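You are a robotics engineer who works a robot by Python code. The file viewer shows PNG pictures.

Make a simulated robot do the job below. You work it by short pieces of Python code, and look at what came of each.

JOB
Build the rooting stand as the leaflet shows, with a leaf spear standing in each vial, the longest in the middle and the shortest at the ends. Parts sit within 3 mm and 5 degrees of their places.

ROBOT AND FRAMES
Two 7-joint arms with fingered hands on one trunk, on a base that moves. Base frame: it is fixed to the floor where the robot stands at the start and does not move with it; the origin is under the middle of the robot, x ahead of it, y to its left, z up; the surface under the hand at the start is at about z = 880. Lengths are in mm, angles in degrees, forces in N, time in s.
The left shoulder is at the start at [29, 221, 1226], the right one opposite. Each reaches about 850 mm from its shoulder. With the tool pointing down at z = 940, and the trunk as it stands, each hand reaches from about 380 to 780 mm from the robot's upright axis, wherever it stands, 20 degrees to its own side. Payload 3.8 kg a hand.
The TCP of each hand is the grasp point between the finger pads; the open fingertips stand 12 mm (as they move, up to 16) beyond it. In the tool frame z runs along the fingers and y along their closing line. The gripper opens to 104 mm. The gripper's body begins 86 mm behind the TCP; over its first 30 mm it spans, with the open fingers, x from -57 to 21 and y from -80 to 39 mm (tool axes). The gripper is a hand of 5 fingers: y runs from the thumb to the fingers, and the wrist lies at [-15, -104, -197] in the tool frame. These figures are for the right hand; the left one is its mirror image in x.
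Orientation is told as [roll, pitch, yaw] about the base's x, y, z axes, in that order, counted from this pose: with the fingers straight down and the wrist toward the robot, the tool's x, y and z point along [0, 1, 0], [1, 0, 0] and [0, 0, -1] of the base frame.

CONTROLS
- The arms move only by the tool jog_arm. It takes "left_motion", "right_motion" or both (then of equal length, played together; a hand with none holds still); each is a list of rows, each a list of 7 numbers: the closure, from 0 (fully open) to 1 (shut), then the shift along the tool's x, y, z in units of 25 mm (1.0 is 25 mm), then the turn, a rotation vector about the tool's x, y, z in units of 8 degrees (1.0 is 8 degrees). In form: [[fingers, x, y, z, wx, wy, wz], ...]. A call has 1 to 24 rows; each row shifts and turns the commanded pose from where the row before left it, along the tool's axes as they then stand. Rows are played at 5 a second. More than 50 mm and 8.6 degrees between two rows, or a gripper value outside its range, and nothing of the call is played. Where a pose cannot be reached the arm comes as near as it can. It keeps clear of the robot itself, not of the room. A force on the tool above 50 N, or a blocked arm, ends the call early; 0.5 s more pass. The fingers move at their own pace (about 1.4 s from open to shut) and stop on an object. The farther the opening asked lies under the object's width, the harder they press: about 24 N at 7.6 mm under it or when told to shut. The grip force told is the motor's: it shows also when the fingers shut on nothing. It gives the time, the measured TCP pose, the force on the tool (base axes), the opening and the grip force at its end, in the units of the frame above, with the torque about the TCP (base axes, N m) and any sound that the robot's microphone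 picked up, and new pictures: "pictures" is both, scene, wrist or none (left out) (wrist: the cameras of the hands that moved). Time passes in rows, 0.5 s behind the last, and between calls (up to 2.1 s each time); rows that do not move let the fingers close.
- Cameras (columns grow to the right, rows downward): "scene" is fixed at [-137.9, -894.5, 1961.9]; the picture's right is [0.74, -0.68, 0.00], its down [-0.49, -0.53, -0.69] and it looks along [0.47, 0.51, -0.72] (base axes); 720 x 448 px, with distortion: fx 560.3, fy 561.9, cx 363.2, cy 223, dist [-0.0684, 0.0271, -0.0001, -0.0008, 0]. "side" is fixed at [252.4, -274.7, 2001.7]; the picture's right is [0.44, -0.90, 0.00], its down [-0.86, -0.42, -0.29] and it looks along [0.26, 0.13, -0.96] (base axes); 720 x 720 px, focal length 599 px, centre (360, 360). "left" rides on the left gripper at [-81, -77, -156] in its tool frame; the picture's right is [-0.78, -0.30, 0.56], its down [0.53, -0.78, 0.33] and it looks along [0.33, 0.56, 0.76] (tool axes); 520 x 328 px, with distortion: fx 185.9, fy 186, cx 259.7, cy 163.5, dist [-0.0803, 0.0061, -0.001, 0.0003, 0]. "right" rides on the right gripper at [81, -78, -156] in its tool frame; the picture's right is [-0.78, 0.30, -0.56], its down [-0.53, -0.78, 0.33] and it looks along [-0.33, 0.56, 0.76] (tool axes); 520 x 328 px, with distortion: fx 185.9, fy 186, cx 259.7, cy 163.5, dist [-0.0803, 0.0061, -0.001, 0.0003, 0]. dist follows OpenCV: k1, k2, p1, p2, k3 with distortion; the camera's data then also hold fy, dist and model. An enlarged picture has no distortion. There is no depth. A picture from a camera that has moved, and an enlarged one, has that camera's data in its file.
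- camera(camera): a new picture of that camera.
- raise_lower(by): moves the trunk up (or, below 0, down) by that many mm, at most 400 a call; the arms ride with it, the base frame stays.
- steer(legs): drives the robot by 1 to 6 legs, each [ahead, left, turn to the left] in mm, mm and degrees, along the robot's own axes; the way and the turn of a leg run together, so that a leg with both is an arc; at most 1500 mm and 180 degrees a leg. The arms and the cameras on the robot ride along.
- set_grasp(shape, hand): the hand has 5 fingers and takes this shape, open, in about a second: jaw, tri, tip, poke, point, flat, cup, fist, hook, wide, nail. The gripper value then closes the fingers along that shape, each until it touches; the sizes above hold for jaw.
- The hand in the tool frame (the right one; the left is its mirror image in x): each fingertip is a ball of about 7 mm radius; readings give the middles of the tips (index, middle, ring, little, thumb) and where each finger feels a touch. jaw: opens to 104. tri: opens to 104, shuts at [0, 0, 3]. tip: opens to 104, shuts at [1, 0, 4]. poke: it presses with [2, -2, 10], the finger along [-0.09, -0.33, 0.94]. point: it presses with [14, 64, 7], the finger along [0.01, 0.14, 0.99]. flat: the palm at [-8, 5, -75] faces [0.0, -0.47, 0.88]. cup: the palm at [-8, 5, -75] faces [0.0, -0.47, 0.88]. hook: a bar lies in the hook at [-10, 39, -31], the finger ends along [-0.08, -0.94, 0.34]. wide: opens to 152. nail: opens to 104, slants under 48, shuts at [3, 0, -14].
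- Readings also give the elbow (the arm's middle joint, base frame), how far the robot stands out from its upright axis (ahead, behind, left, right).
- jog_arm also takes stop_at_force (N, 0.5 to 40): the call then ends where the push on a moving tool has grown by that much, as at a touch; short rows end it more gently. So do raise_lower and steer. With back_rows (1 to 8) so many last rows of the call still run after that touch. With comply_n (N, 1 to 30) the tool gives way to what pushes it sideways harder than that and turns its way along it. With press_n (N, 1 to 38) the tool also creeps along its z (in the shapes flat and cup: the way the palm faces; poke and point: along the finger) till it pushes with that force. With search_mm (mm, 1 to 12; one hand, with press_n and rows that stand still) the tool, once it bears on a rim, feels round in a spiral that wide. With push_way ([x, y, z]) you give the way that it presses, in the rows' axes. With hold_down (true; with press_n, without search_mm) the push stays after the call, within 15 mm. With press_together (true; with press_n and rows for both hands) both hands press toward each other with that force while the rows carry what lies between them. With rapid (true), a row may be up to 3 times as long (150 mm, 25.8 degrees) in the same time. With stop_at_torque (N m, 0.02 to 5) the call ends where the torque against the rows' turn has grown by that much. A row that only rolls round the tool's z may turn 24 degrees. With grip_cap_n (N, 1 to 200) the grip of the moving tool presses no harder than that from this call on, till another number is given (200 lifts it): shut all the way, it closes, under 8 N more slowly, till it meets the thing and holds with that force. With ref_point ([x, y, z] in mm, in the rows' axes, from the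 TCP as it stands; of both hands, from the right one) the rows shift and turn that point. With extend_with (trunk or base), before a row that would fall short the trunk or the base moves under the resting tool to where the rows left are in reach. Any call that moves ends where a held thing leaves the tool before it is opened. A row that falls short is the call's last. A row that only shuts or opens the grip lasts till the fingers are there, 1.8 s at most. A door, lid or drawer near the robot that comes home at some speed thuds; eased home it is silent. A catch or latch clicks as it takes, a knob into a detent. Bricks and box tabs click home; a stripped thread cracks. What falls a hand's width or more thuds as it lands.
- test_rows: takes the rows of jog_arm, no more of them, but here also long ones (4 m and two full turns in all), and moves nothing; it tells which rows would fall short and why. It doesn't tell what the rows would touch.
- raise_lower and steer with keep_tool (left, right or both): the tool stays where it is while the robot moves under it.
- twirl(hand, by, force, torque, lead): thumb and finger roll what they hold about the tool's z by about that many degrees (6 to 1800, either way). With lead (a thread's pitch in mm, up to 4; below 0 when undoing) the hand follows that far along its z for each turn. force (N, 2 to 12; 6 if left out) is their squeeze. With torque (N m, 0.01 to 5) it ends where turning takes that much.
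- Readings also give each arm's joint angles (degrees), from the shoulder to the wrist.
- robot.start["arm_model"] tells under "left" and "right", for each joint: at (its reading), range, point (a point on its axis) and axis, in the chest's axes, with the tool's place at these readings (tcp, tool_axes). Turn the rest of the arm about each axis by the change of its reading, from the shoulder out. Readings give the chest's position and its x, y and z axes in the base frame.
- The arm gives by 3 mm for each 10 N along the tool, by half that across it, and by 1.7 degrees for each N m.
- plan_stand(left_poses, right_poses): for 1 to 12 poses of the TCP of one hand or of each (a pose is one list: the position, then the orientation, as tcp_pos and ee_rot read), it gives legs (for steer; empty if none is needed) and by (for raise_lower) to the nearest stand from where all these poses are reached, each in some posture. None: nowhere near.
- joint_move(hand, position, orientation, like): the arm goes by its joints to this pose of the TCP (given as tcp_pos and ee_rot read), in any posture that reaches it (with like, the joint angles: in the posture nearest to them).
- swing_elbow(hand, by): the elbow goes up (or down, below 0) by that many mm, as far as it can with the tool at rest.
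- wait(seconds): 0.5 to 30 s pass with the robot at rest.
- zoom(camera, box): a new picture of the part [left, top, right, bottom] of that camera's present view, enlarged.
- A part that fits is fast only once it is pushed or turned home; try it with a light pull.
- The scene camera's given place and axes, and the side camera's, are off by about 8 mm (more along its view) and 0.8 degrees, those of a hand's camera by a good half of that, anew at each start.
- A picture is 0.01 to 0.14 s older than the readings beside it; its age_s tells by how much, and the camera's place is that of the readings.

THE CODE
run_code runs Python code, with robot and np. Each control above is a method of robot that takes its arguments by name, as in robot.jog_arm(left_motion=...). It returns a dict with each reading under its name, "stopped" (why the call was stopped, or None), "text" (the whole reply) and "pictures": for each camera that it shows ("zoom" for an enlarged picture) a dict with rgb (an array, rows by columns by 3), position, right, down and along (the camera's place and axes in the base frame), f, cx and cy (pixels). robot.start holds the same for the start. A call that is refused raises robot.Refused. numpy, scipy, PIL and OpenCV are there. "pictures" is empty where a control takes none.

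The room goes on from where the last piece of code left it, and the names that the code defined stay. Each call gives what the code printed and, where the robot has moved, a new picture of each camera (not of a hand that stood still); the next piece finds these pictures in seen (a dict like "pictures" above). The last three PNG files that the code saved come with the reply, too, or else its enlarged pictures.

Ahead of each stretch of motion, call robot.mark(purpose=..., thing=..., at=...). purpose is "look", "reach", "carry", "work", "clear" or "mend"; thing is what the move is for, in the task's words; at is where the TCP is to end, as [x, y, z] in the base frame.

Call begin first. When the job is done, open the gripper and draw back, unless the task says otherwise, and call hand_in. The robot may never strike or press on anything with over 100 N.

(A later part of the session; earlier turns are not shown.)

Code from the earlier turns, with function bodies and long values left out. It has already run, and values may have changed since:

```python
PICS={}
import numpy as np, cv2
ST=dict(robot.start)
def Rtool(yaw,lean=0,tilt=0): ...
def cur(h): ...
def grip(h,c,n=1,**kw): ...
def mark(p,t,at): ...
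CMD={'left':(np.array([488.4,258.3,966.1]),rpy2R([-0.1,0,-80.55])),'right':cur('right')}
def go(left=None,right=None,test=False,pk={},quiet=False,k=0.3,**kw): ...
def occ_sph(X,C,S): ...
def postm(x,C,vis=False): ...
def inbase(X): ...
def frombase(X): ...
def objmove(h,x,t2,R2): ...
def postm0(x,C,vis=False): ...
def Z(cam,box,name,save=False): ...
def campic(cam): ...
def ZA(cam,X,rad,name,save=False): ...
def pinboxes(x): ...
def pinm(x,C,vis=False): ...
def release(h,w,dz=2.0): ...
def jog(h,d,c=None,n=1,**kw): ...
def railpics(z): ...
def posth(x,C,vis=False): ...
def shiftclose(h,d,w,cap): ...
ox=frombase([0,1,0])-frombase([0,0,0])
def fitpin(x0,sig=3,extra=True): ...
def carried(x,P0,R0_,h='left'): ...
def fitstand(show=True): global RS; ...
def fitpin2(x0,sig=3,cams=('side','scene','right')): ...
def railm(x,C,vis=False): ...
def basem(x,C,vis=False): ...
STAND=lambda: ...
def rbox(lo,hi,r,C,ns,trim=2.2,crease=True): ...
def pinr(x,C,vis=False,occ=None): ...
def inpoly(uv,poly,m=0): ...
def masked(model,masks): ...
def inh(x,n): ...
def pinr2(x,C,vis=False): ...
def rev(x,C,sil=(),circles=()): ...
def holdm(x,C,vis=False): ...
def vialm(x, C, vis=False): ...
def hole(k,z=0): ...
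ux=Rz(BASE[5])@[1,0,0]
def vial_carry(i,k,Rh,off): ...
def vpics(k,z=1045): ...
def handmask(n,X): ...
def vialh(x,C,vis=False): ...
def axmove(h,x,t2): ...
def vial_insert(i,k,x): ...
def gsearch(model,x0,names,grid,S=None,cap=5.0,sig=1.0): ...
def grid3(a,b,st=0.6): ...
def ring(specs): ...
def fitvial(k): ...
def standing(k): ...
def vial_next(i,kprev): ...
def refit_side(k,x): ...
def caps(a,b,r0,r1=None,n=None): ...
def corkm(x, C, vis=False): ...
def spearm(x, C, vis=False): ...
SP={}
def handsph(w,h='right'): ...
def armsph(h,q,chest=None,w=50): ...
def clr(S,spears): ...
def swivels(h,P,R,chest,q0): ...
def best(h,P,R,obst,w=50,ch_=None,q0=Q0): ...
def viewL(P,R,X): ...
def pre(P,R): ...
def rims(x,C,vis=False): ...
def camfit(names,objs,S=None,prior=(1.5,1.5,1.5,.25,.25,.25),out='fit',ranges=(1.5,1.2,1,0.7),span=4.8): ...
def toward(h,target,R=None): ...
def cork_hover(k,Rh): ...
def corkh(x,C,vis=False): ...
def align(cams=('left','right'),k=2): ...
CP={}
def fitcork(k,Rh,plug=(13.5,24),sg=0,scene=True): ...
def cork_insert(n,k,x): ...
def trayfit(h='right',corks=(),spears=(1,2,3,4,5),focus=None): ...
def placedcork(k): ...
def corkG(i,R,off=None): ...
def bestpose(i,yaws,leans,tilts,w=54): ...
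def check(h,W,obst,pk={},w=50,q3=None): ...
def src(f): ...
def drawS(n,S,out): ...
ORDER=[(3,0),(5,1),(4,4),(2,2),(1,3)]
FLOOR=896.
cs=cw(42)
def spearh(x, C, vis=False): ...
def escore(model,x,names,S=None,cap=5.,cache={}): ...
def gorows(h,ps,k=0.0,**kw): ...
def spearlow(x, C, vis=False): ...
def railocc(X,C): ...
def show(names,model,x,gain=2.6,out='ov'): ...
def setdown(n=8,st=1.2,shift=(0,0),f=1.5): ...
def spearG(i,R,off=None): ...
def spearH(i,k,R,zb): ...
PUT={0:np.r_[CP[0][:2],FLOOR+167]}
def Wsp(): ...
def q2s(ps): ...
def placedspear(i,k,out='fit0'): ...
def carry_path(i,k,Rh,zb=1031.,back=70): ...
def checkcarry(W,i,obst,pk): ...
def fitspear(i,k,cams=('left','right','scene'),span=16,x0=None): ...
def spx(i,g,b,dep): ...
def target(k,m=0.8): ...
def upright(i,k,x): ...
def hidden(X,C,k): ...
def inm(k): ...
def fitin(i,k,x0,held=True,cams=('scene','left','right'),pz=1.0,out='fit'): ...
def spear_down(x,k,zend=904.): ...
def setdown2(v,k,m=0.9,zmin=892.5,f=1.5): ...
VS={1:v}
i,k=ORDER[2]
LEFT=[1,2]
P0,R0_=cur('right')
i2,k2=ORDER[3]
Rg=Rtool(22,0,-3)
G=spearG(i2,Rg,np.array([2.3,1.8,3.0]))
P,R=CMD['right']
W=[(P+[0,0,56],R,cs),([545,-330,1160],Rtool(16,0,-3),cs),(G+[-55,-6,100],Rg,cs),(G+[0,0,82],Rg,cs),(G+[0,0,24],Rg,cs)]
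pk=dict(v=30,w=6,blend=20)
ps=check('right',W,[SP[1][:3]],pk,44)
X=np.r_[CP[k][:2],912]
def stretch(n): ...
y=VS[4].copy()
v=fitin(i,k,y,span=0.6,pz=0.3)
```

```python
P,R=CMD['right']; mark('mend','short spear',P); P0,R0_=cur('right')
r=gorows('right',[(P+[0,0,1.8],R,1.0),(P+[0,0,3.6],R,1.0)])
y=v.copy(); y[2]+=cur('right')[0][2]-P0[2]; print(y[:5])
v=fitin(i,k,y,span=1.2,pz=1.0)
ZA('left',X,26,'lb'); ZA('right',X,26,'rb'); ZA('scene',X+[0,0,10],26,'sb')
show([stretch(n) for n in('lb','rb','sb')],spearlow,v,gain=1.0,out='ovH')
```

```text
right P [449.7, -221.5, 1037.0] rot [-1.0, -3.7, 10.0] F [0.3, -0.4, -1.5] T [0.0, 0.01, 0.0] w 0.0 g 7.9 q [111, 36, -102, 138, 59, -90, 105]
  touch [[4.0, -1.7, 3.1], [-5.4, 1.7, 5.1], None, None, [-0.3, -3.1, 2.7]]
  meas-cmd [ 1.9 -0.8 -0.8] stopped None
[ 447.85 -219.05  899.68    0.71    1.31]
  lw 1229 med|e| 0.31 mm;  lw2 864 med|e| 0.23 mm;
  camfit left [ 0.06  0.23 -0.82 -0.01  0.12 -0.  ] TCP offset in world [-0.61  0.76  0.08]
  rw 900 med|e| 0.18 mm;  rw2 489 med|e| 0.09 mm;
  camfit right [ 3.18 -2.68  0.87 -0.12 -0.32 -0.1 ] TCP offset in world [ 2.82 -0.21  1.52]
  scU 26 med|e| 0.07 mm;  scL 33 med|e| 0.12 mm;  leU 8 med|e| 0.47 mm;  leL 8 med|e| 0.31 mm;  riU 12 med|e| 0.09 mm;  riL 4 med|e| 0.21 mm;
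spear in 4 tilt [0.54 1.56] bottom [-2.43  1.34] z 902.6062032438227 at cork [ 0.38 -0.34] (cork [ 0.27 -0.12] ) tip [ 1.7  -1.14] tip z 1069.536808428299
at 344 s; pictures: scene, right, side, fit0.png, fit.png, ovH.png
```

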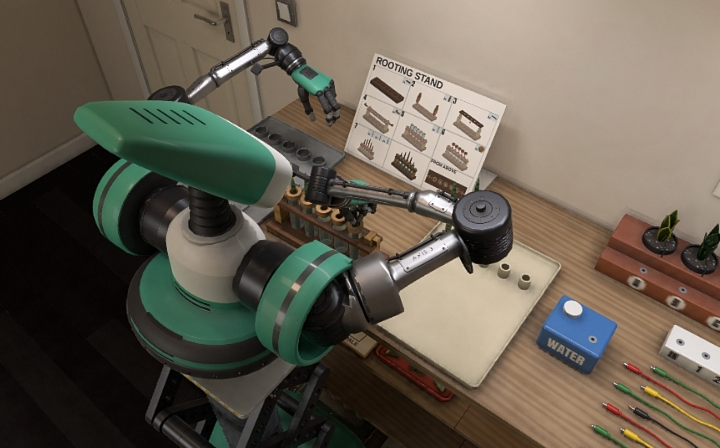

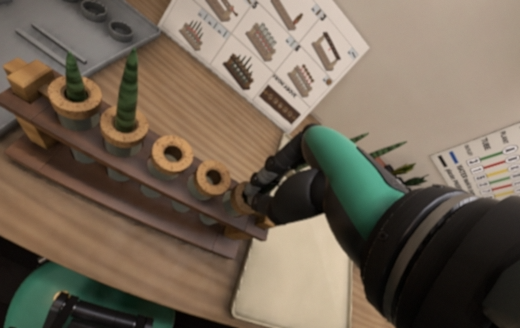

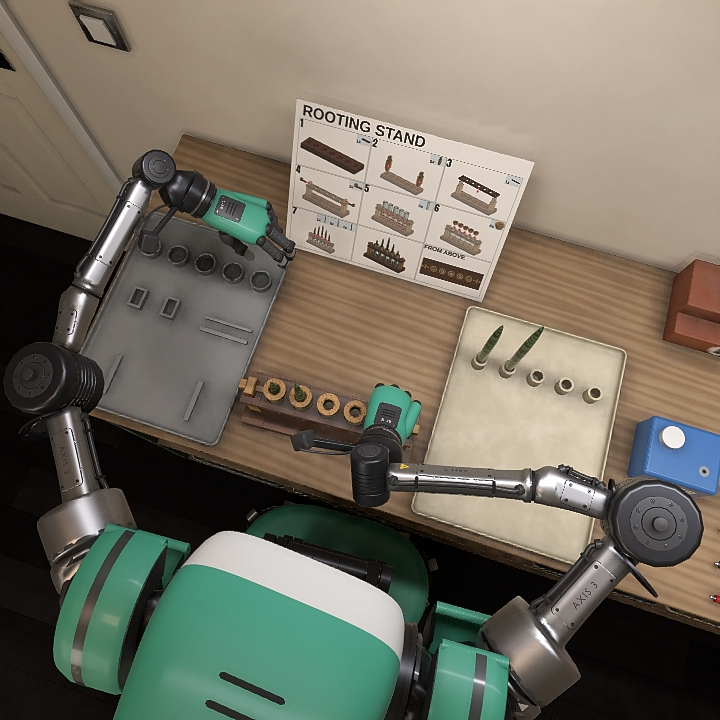

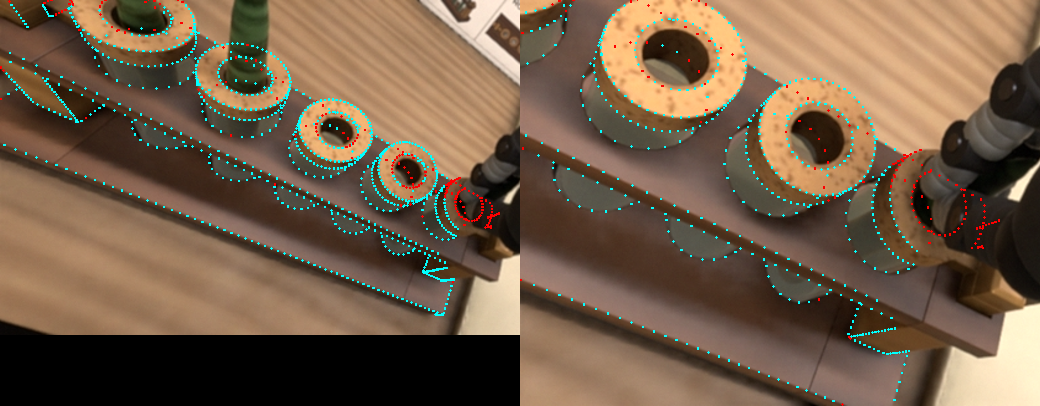

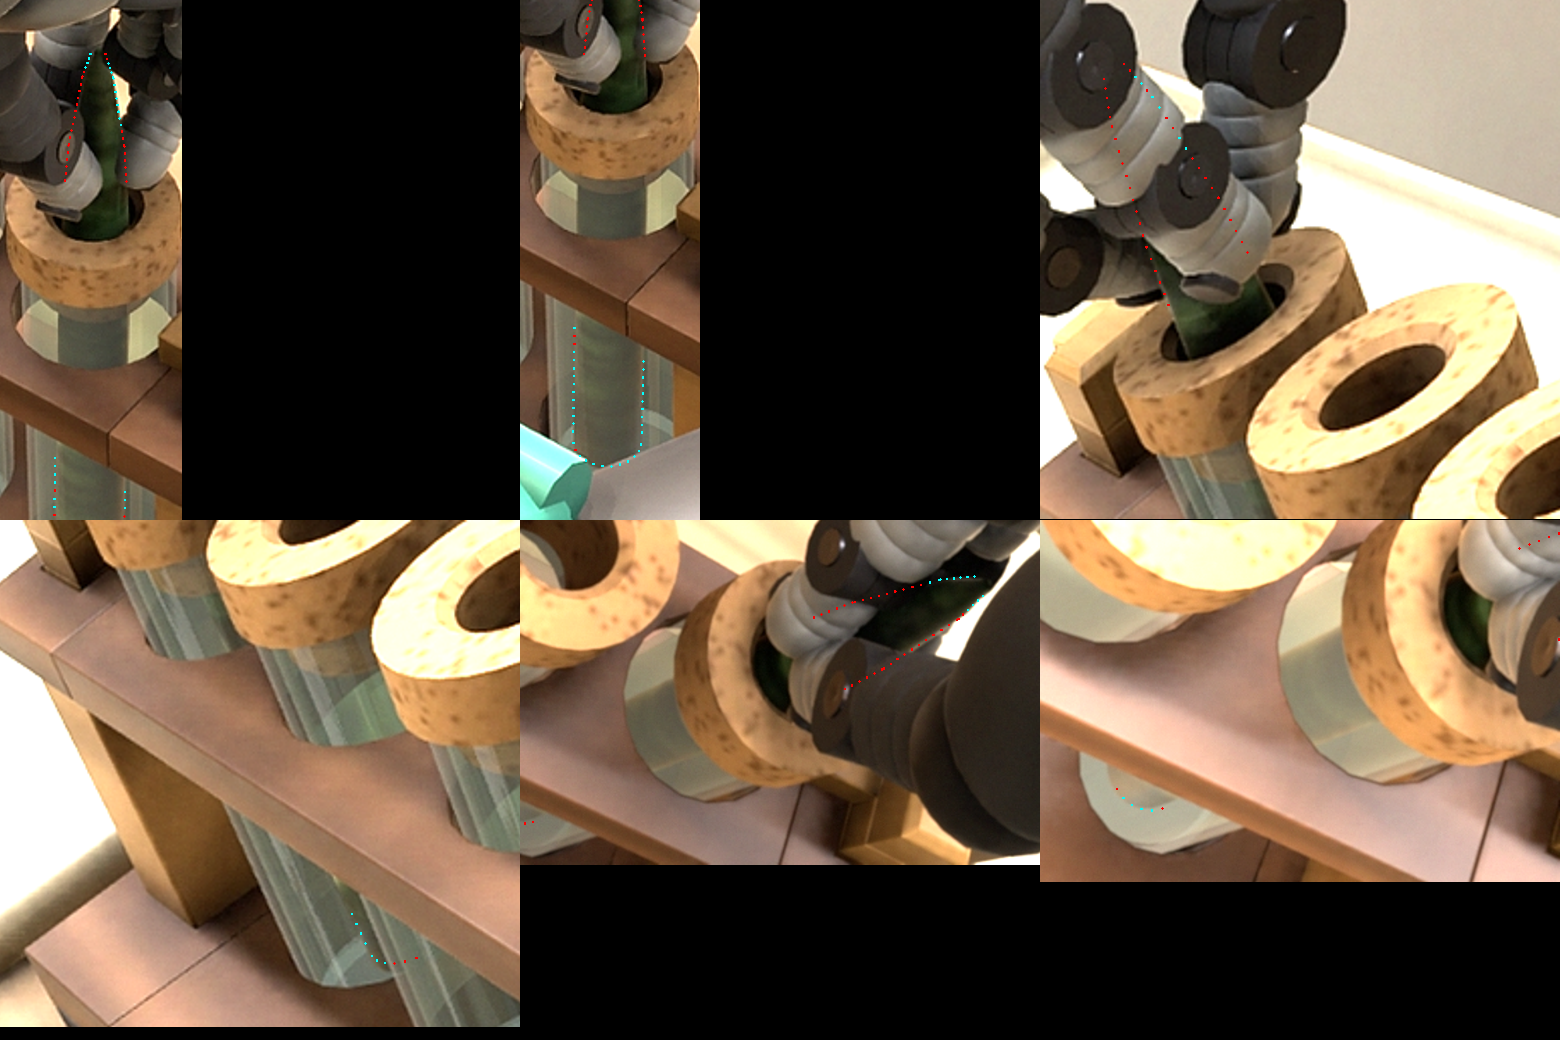

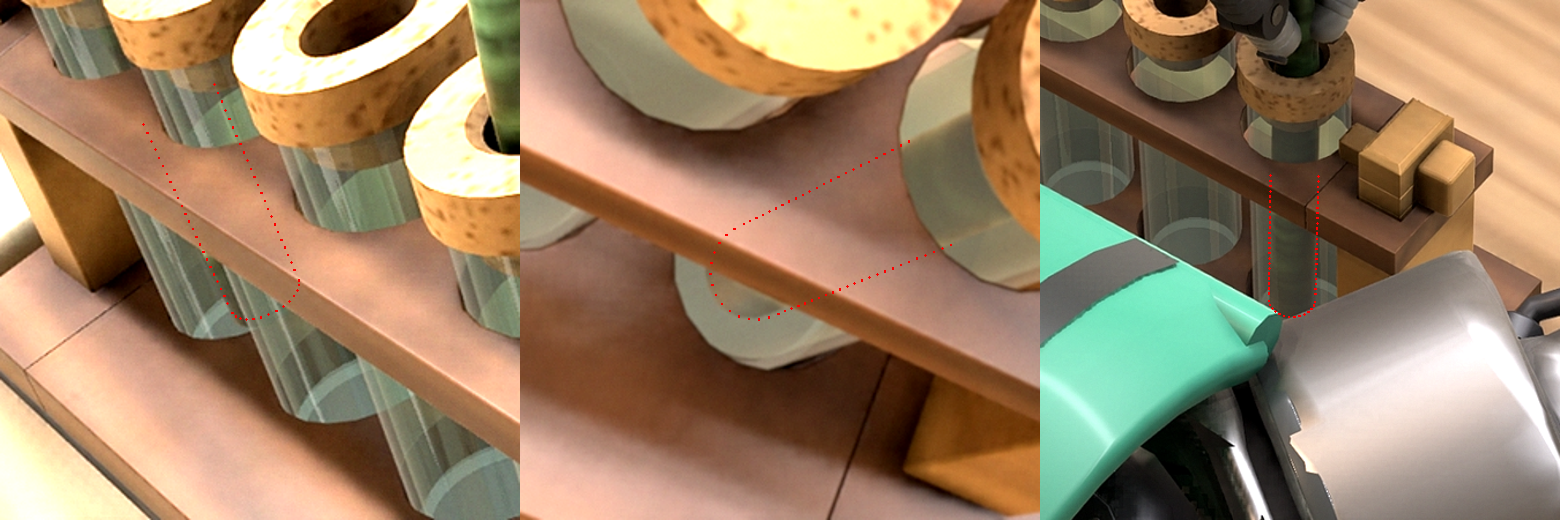

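```python
v[3]=0.62; v[1]+=0.3; v[2]=902.0
P0,R0_=cur('right'); P,R=CMD['right']
Pe,Re=axmove('right',v,[*target(k),899.6]); print(Pe-P)
mark('mend','short spear',Pe-[0,0,2])
r=go(right=[(Pe,Re,1)],pk=dict(v=2,w=0.9),k=0.0,stop_at_force=2.5)
y=v.copy(); y[:5]=[*target(k),899.6,0,0]
v=fitin(i,k,y,span=1.2,pz=1.0)
ZA('left',X,26,'lb'); ZA('right',X,26,'rb'); ZA('scene',X+[0,0,10],26,'sb')
show([stretch(n) for n in('lb','rb','sb')],spearlow,v,gain=1.0,out='ovI')
```

```text
[-0.9   0.6  -2.44]
right P [447.3, -219.0, 1037.2] rot [-1.9, -5.0, 10.0] F [0.0, 0.0, -0.7] T [0.01, -0.01, 0.0] w 0.0 g 7.8 q [111, 35, -102, 138, 57, -91, 106]
  touch [[4.0, -2.4, 2.5], [-4.8, 2.0, 4.7], None, None, [0.0, -2.7, 3.0]]
  meas-cmd [0.4  1.1  1.84]
  lw 1230 med|e| 0.29 mm;  lw2 845 med|e| 0.23 mm;
  camfit left [ 0.07  0.27 -0.7  -0.    0.13  0.  ] TCP offset in world [-0.58  0.68 -0.01]
  rw 873 med|e| 0.18 mm;  rw2 471 med|e| 0.09 mm;
  camfit right [ 4.27 -3.11  0.44 -0.12 -0.18 -0.08] TCP offset in world [ 3.37 -0.9   2.98]
  scU 25 med|e| 0.14 mm;  scL 26 med|e| 0.14 mm;  leU 9 med|e| 0.17 mm;  leL 9 med|e| 0.31 mm;  riU 10 med|e| 0.12 mm;  riL 5 med|e| 0.36 mm;
spear in 4 tilt [-0.05  0.07] bottom [-0.97  0.8 ] z 899.9142991927645 at cork [-0.8   0.87] (cork [ 0.27 -0.12] ) tip [-0.72  0.9 ] tip z 1066.9140903489708
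at 345 s; pictures: scene, side, fit0.png, fit.png, ovI.png
```

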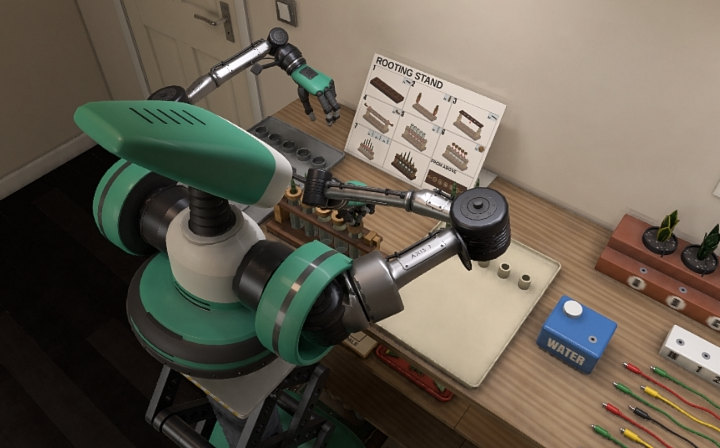

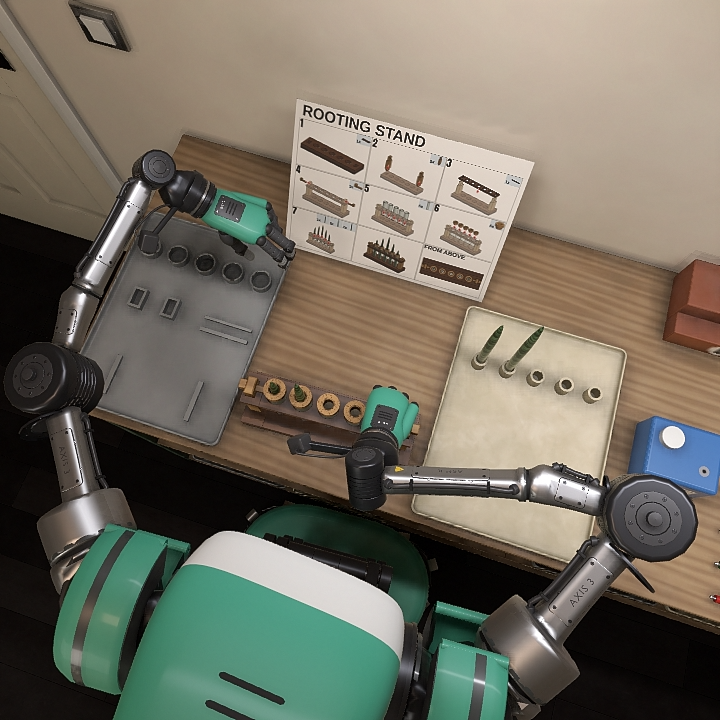

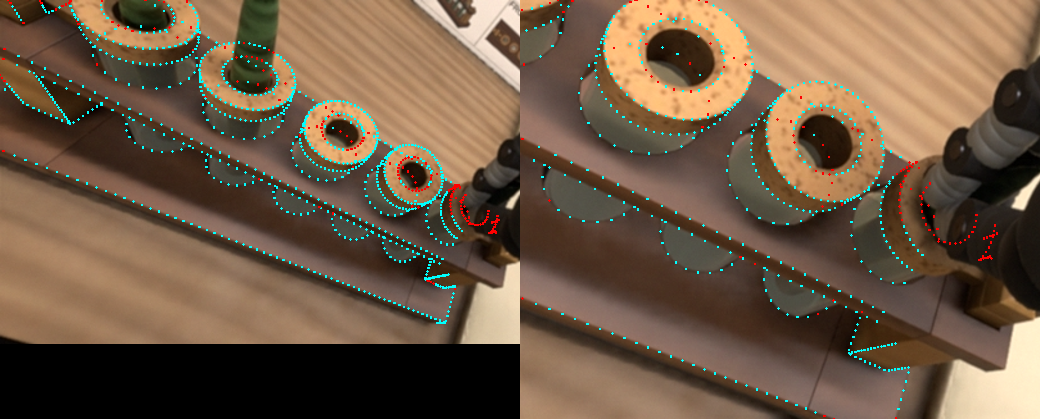

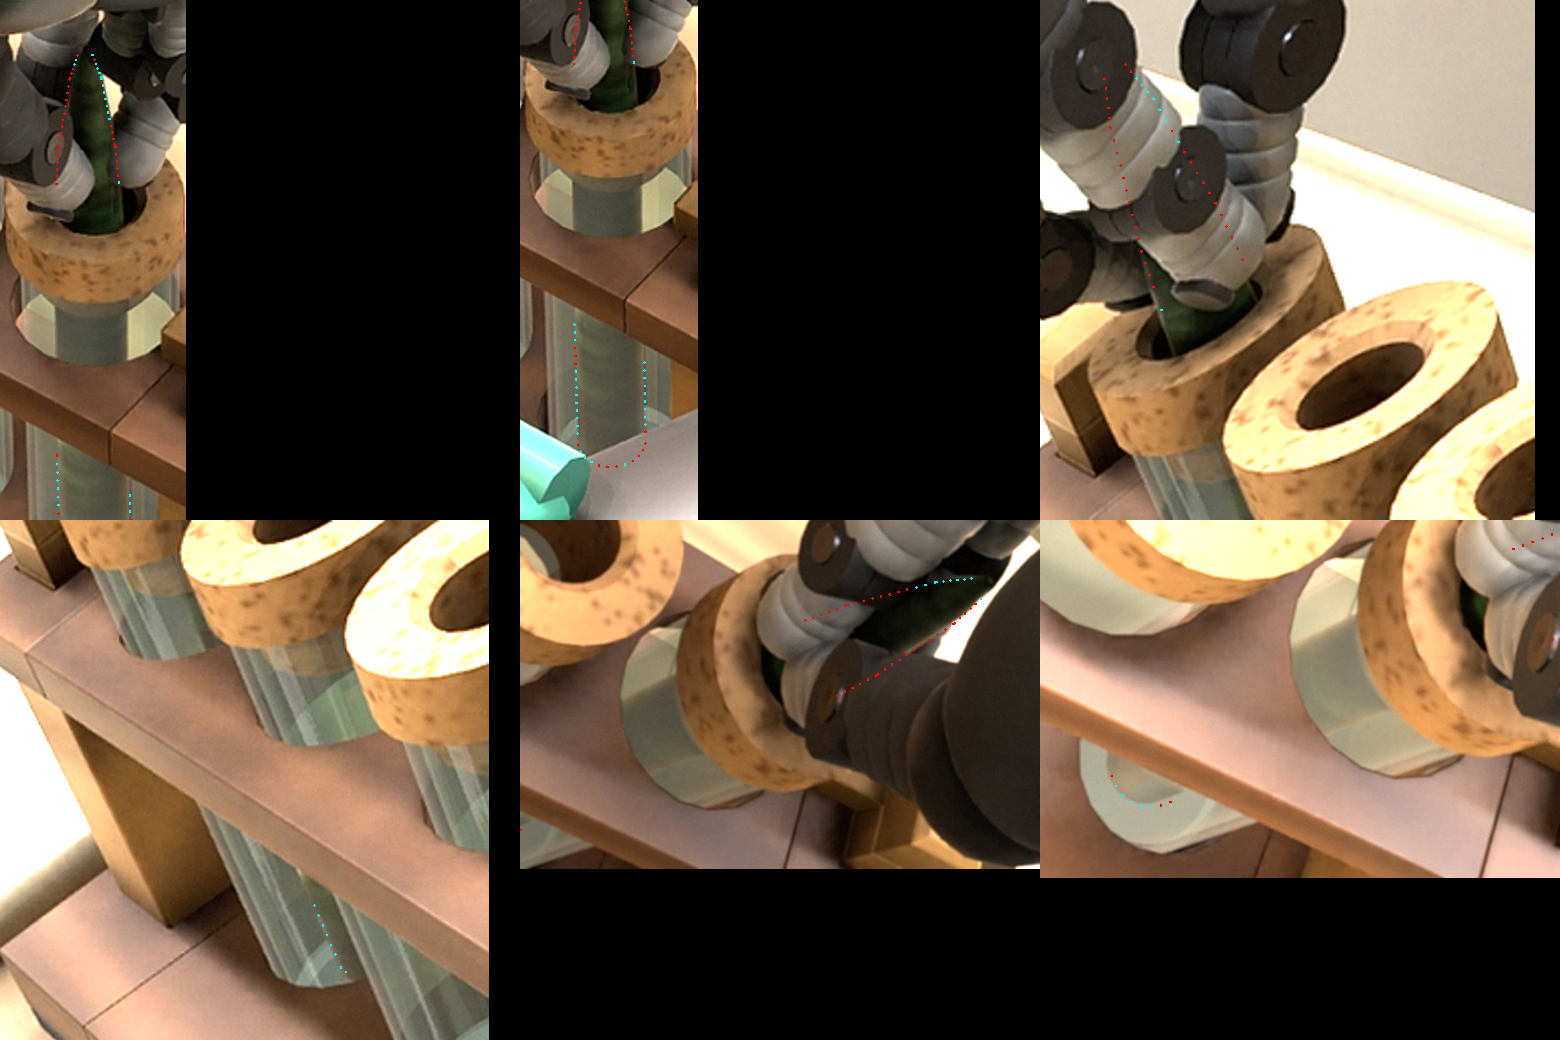

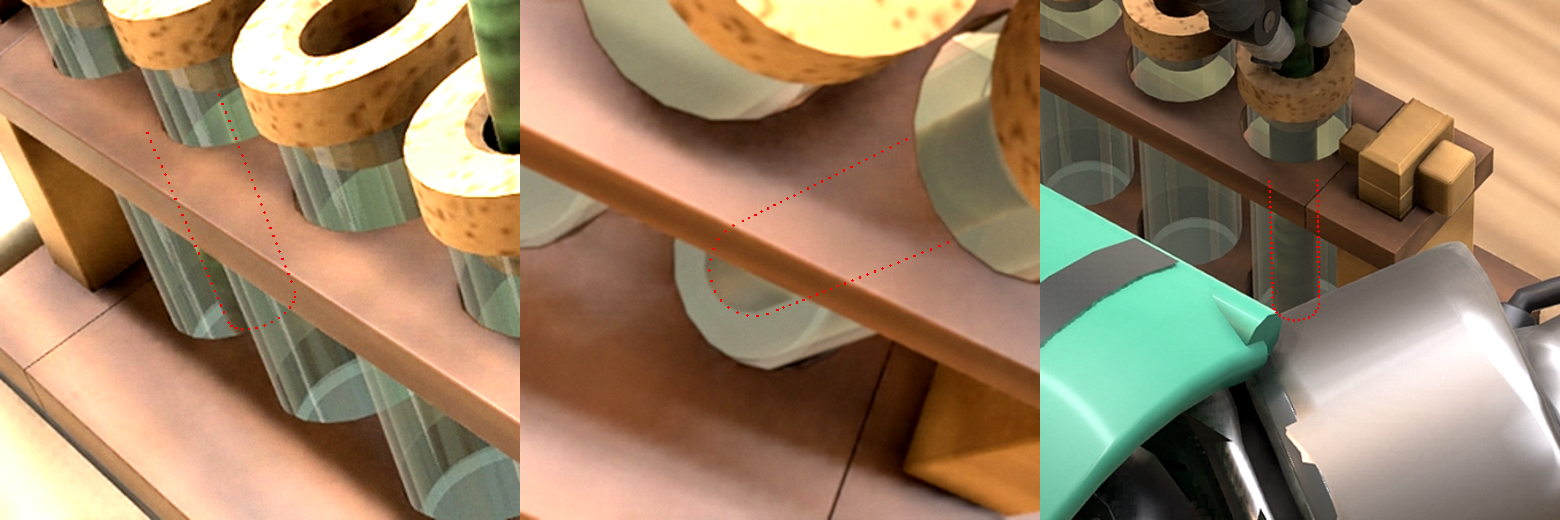

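```python
P,R=CMD['right']; mark('carry','short spear',P-[0,0,1.5])
r=gorows('right',[(P+[0.4,-0.2,-0.7],R,1.0),(P+[0.7,-0.4,-1.4],R,1.0)],stop_at_force=1.5)
VS[4]=v.copy(); VS[4][2]=897.5
i,k=ORDER[3]
mark('clear','short spear',P+[0,0,56]); grip('right',cs); P,R=CMD['right']
W[0]=(P+[0,0,58],R,cs)
mark('reach','long spear',G); r=go(right=W,pk=pk,k=0.2)
VS[4]=fitin(4,4,VS[4],held=False,cams=('scene','side','left'),pz=2,out='fit0')
d=trayfit(corks=(),spears=LEFT,focus=SP[i][:3]-[0,0,50])
```

```text
right P [448.9, -220.4, 1035.2] rot [-1.9, -5.0, 10.0] F [-0.9, -0.1, 0.7] T [-0.02, 0.01, 0.0] w 0.0 g 7.9 q [111, 35, -102, 138, 57, -91, 106]
  touch [[3.4, -2.9, 3.4], [-5.4, 1.8, 4.9], None, None, [0.3, -3.7, 3.0]]
  meas-cmd [1.3  0.1  1.24] stopped None
right P [448.8, -220.4, 1035.0] rot [-2.0, -5.0, 10.1] F [0.15, -0.03, 0.28] T [0.0, 0.02, 0.01] w 42.4 g 0.0 q [111, 35, -102, 138, 57, -91, 106]
right P [664.9, -386.2, 1114.3] rot [0.0, -3.0, 22.0] F [0.4, 0.0, -0.2] T [0.0, -0.01, 0.0] w 42.4 g 0.1 q [108, 66, -94, 107, 76, -63, 36]
  meas-cmd [-0.21 -0.32  0.26]
  lw 1249 med|e| 0.54 mm;  lw2 879 med|e| 0.24 mm;
  camfit left [ 0.1   0.17 -0.83  0.    0.09  0.05] TCP offset in world [-0.59  0.68  0.19]
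  scU 56 med|e| 0.10 mm;  scL 42 med|e| 0.09 mm;  siU 48 med|e| 0.15 mm;  leU 48 med|e| 0.05 mm;  leL 9 med|e| 0.29 mm;
spear in 4 tilt [-0.36  0.26] bottom [-0.02 -0.56] z 898.6046790594336 at cork [0.66 0.06] (cork [ 0.27 -0.12] ) tip [0.95 0.33] tip z 1065.599514231411
  ra 178 med|e| 0.08 mm;  rb 65 med|e| 0.30 mm;  rc 181 med|e| 0.20 mm;
  camfit right [ 4.6  -0.46 -1.93  0.87 -0.82 -1.19] TCP offset in world [2.01 1.3  3.74]
at 352 s; pictures: scene, right, side, fit0.png, fit.png
```

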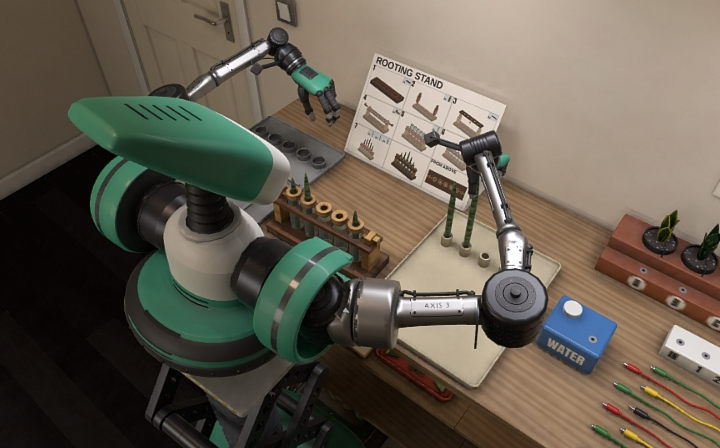

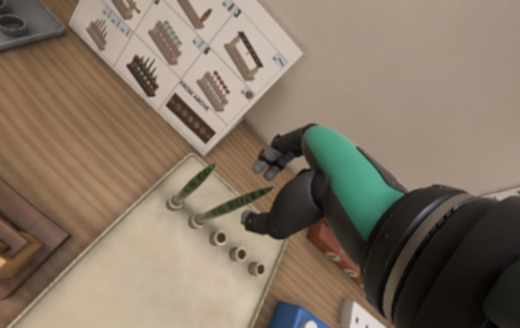

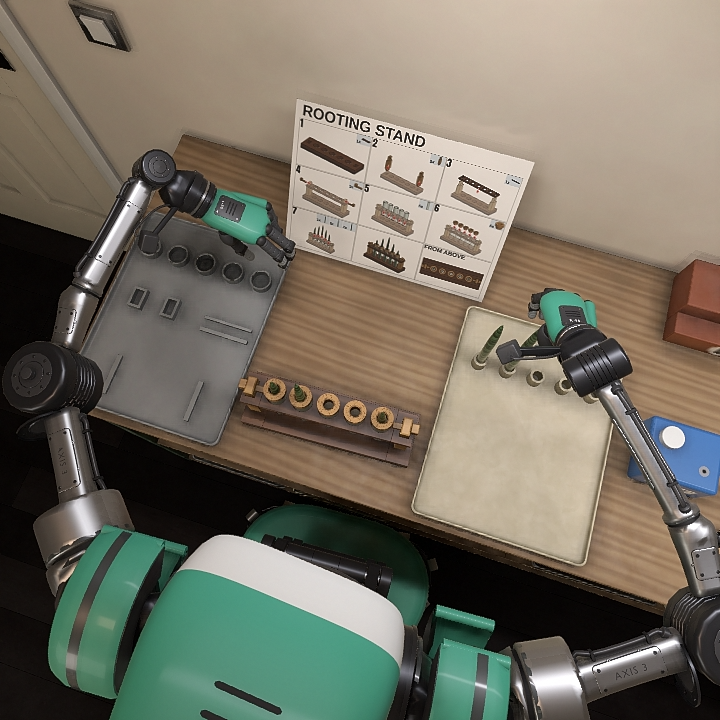

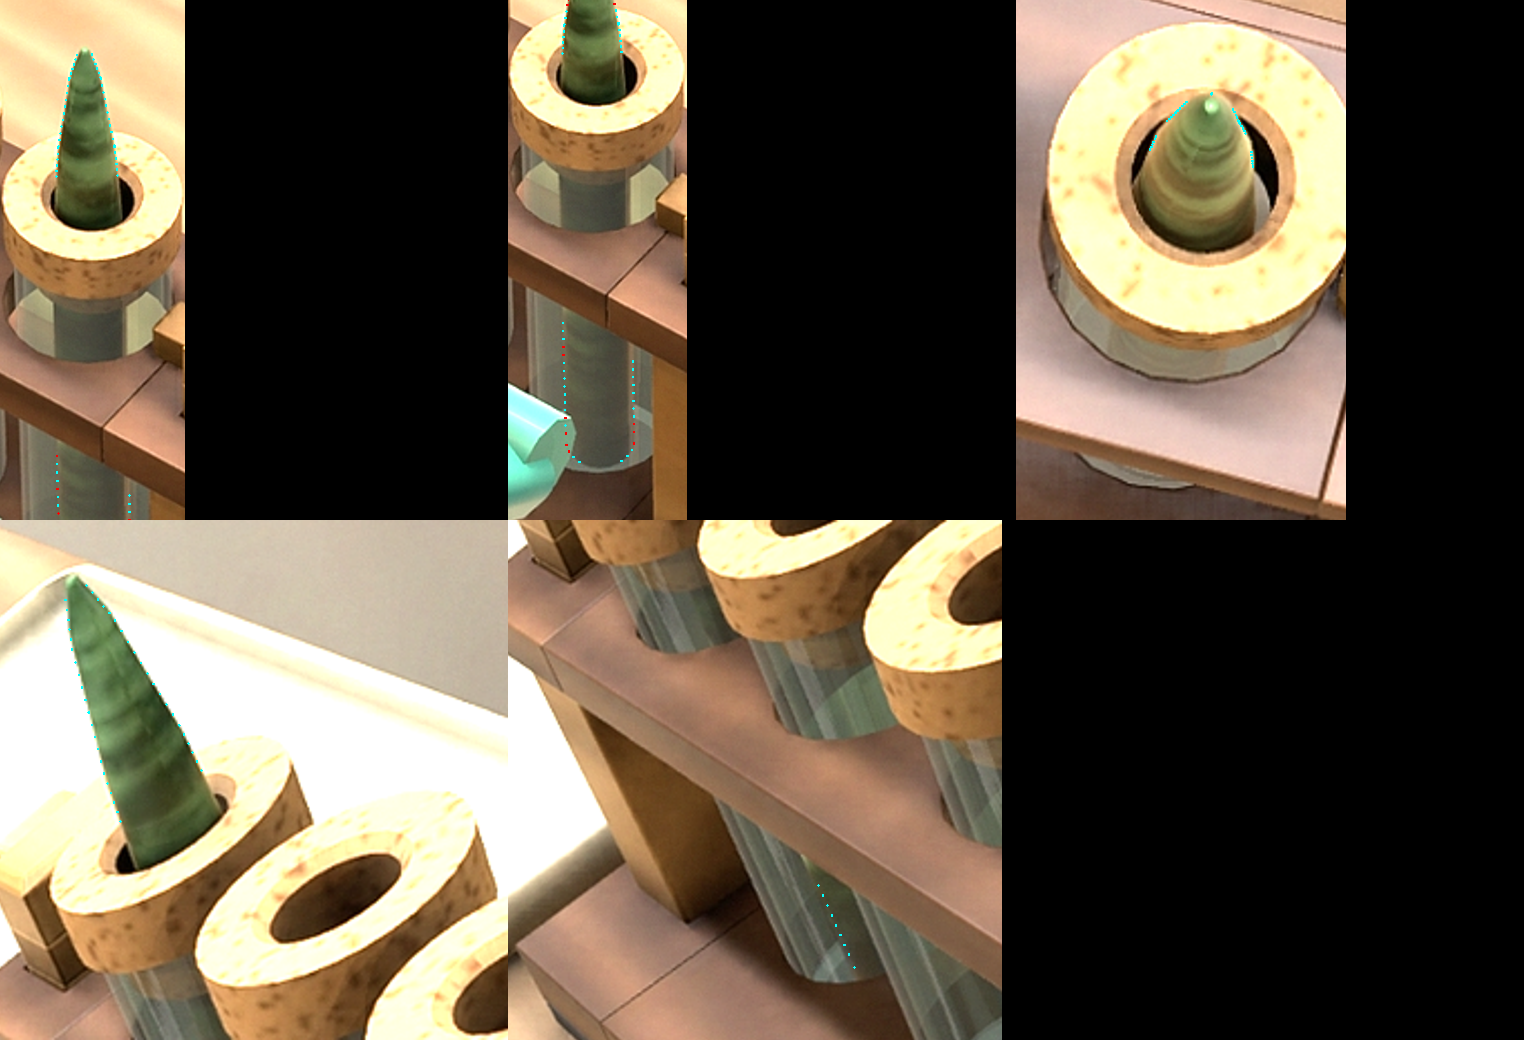

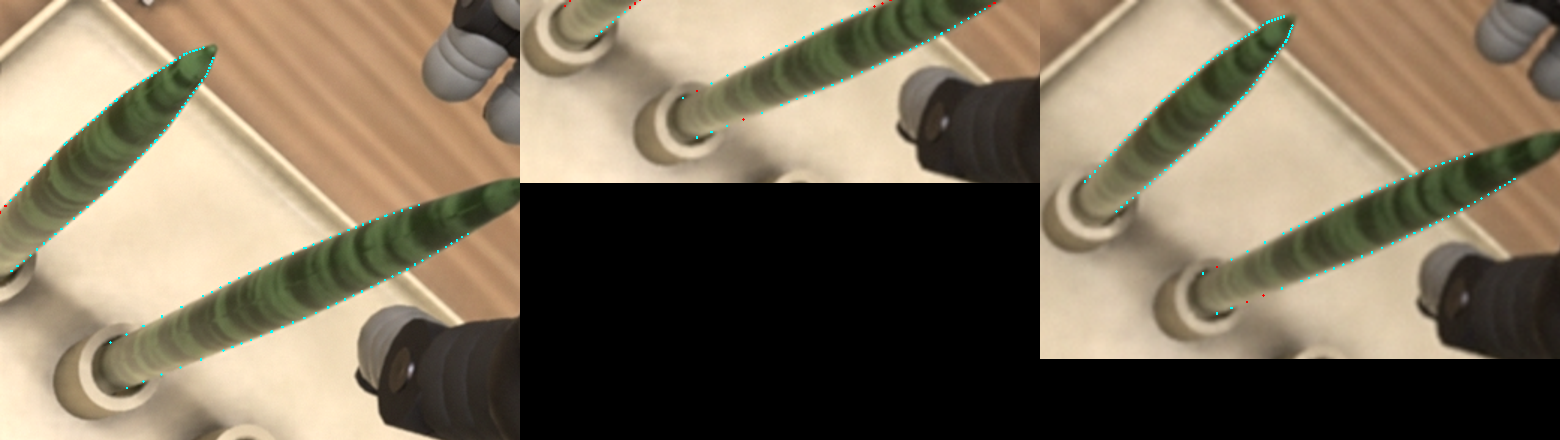

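```python
G=toward('right',spearG(i,Rg,0.6*d+0.4*np.array([2.5,1.8,2.8]))); print(G)
mark('reach','long spear',G)
r=go(right=[(G,Rg,cs)],pk=dict(v=9,w=3),k=0.0)
grip('right',1.0,n=4,grip_cap_n=8); print(ST['right_fingertips'])
ZA('right',cur('right')[0],45,'g6',True)
LEFT=[1]; Rh=Rtool(12,0,-3); P,R=CMD['right']; H=spearH(i,k,Rh,1031.)
W=[(P+[0,0,58],R,1),(np.array([600,-372,1190.]),R,1),(np.array([545,-270,1238.]),Rtool(16,0,-3),1),(H+ux*55-ox*20+[0,0,14],Rh,1),(H+[0,0,9],Rh,1),(H,Rh,1)]
pk=dict(v=26,w=4,blend=20)
ps=checkcarry(W,i,[SP[j][:3] for j in LEFT]+list(PUT.values()),pk)
```

```text
[ 665.38 -385.32 1089.46]
right P [666.8, -384.6, 1088.8] rot [0.0, -3.0, 22.0] F [0.3, 1.1, 0.0] T [0.0, 0.05, 0.02] w 42.4 g 0.0 q [105, 66, -95, 108, 73, -60, 37]
  meas-cmd [ 1.42  0.72 -0.66]
right P [666.9, -384.6, 1088.9] rot [0.0, -3.0, 22.0] F [-0.09, 0.22, 0.22] T [0.02, -0.03, -0.01] w 2.5 g 5.5 q [105, 66, -95, 108, 73, -60, 37]
  touch [[3.5, 0.2, 2.9], [-5.3, 1.4, 3.9], None, None, [0.0, -4.2, 2.9]]
[[6.5, 3.1, 2.7], [-9.2, 4.5, 3.3], [-25.0, -6.4, -62.6], [-35.7, -8.1, -67.1], [1.7, -9.7, 2.1]]
check: 21 rows, joint margin 24, error 0.0, max q2 66, clearance [33, 39, 52, 63, 76, 92, 106, 117, 131, 148, 166, 182, 177, 176, 177, 164, 151, 141, 136, 131, 125]
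 spear clearance [36, 36, 35, 32, 36, 46, 51, 59, 72, 88, 98, 80, 66, 57, 57, 65, 68, 47, 34, 28, 28]
 bottom in stand frame [[104, -231, 96], [97, -209, 105], [91, -187, 115], [84, -165, 123], [79, -141, 127], [74, -117, 129], [69, -92, 130], [64, -68, 132], [59, -44, 133], [50, -21, 134], [28, -9, 133], [11, -3, 130], [0, 1, 127], [-1, 1, 121]]
 q2 [[65, 62], [64, 61], [66, 63], [64, 61], [57, 53], [49, 44], [40, 34], [30, 24], [21], [18], [18]]
at 356 s; pictures: scene, right, side, g6.png
```

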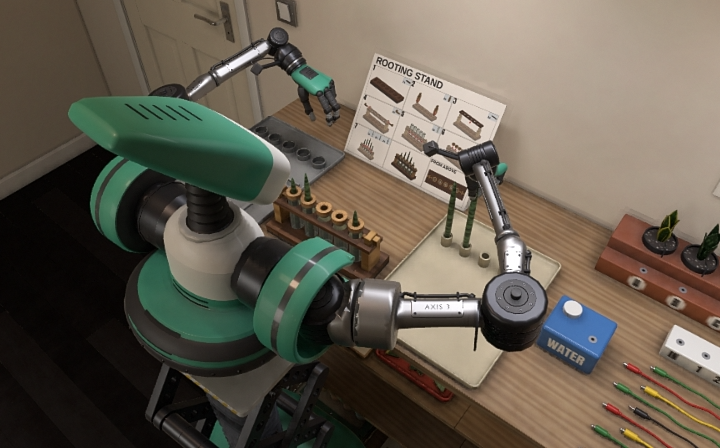

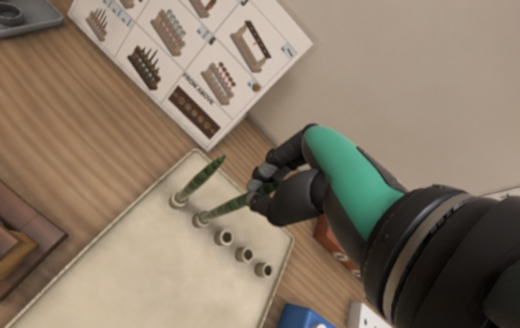

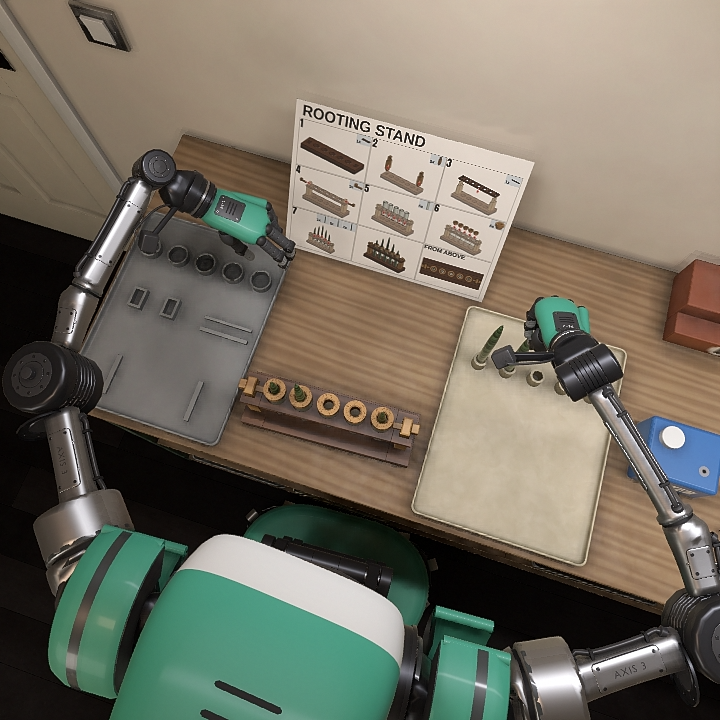

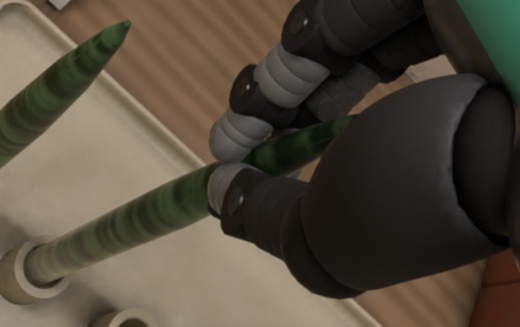

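```python
mark('carry','long spear',spearH(i,k,Rh,FLOOR))
r=go(right=W,pk=pk,k=0.2); print(ST['right_fingertips'])
x=fitspear(i,k,span=20)
```

```text
right P [429.4, -127.8, 1232.1] rot [-0.2, -2.9, 11.8] F [-0.4, 1.2, -0.4] T [0.02, 0.01, 0.02] w 0.7 g 6.0 q [130, 18, -85, 111, 88, -95, 93]
  touch [[2.3, -0.6, 2.3], [-6.5, 0.6, 4.5], None, None, [-1.5, -3.8, 2.6]]
  meas-cmd [-0.58  0.82 -0.64]
[[7.9, 3.2, 3.1], [-9.2, 4.5, 3.3], [-25.0, -3.6, -65.5], [-36.9, -6.0, -69.3], [0.0, -10.1, 3.1]]
  lw 1259 med|e| 0.54 mm;  lw2 874 med|e| 0.25 mm;
  camfit left [ 0.23  0.14 -0.95 -0.    0.08  0.04] TCP offset in world [-0.75  0.75  0.19]
  rw 1055 med|e| 0.22 mm;  rw2 853 med|e| 0.22 mm;
  camfit right [ 1.62 -1.89  0.79 -0.11 -0.11 -0.14] TCP offset in world [ 1.99 -0.06  0.8 ]
  leA 49 med|e| 0.36 mm;  leB 27 med|e| 0.14 mm;  riA 82 med|e| 0.20 mm;  riB 57 med|e| 0.07 mm;  scA 93 med|e| 0.28 mm;  scB 42 med|e| 0.25 mm;
spear [ 431.48 -127.97 1032.6     0.17    0.18] bottom - bore [-0.4   2.74 10.3 ] grip in tool [-0.83  0.5   1.03]
at 361 s; pictures: scene, right, side, fit0.png, fit.png
```

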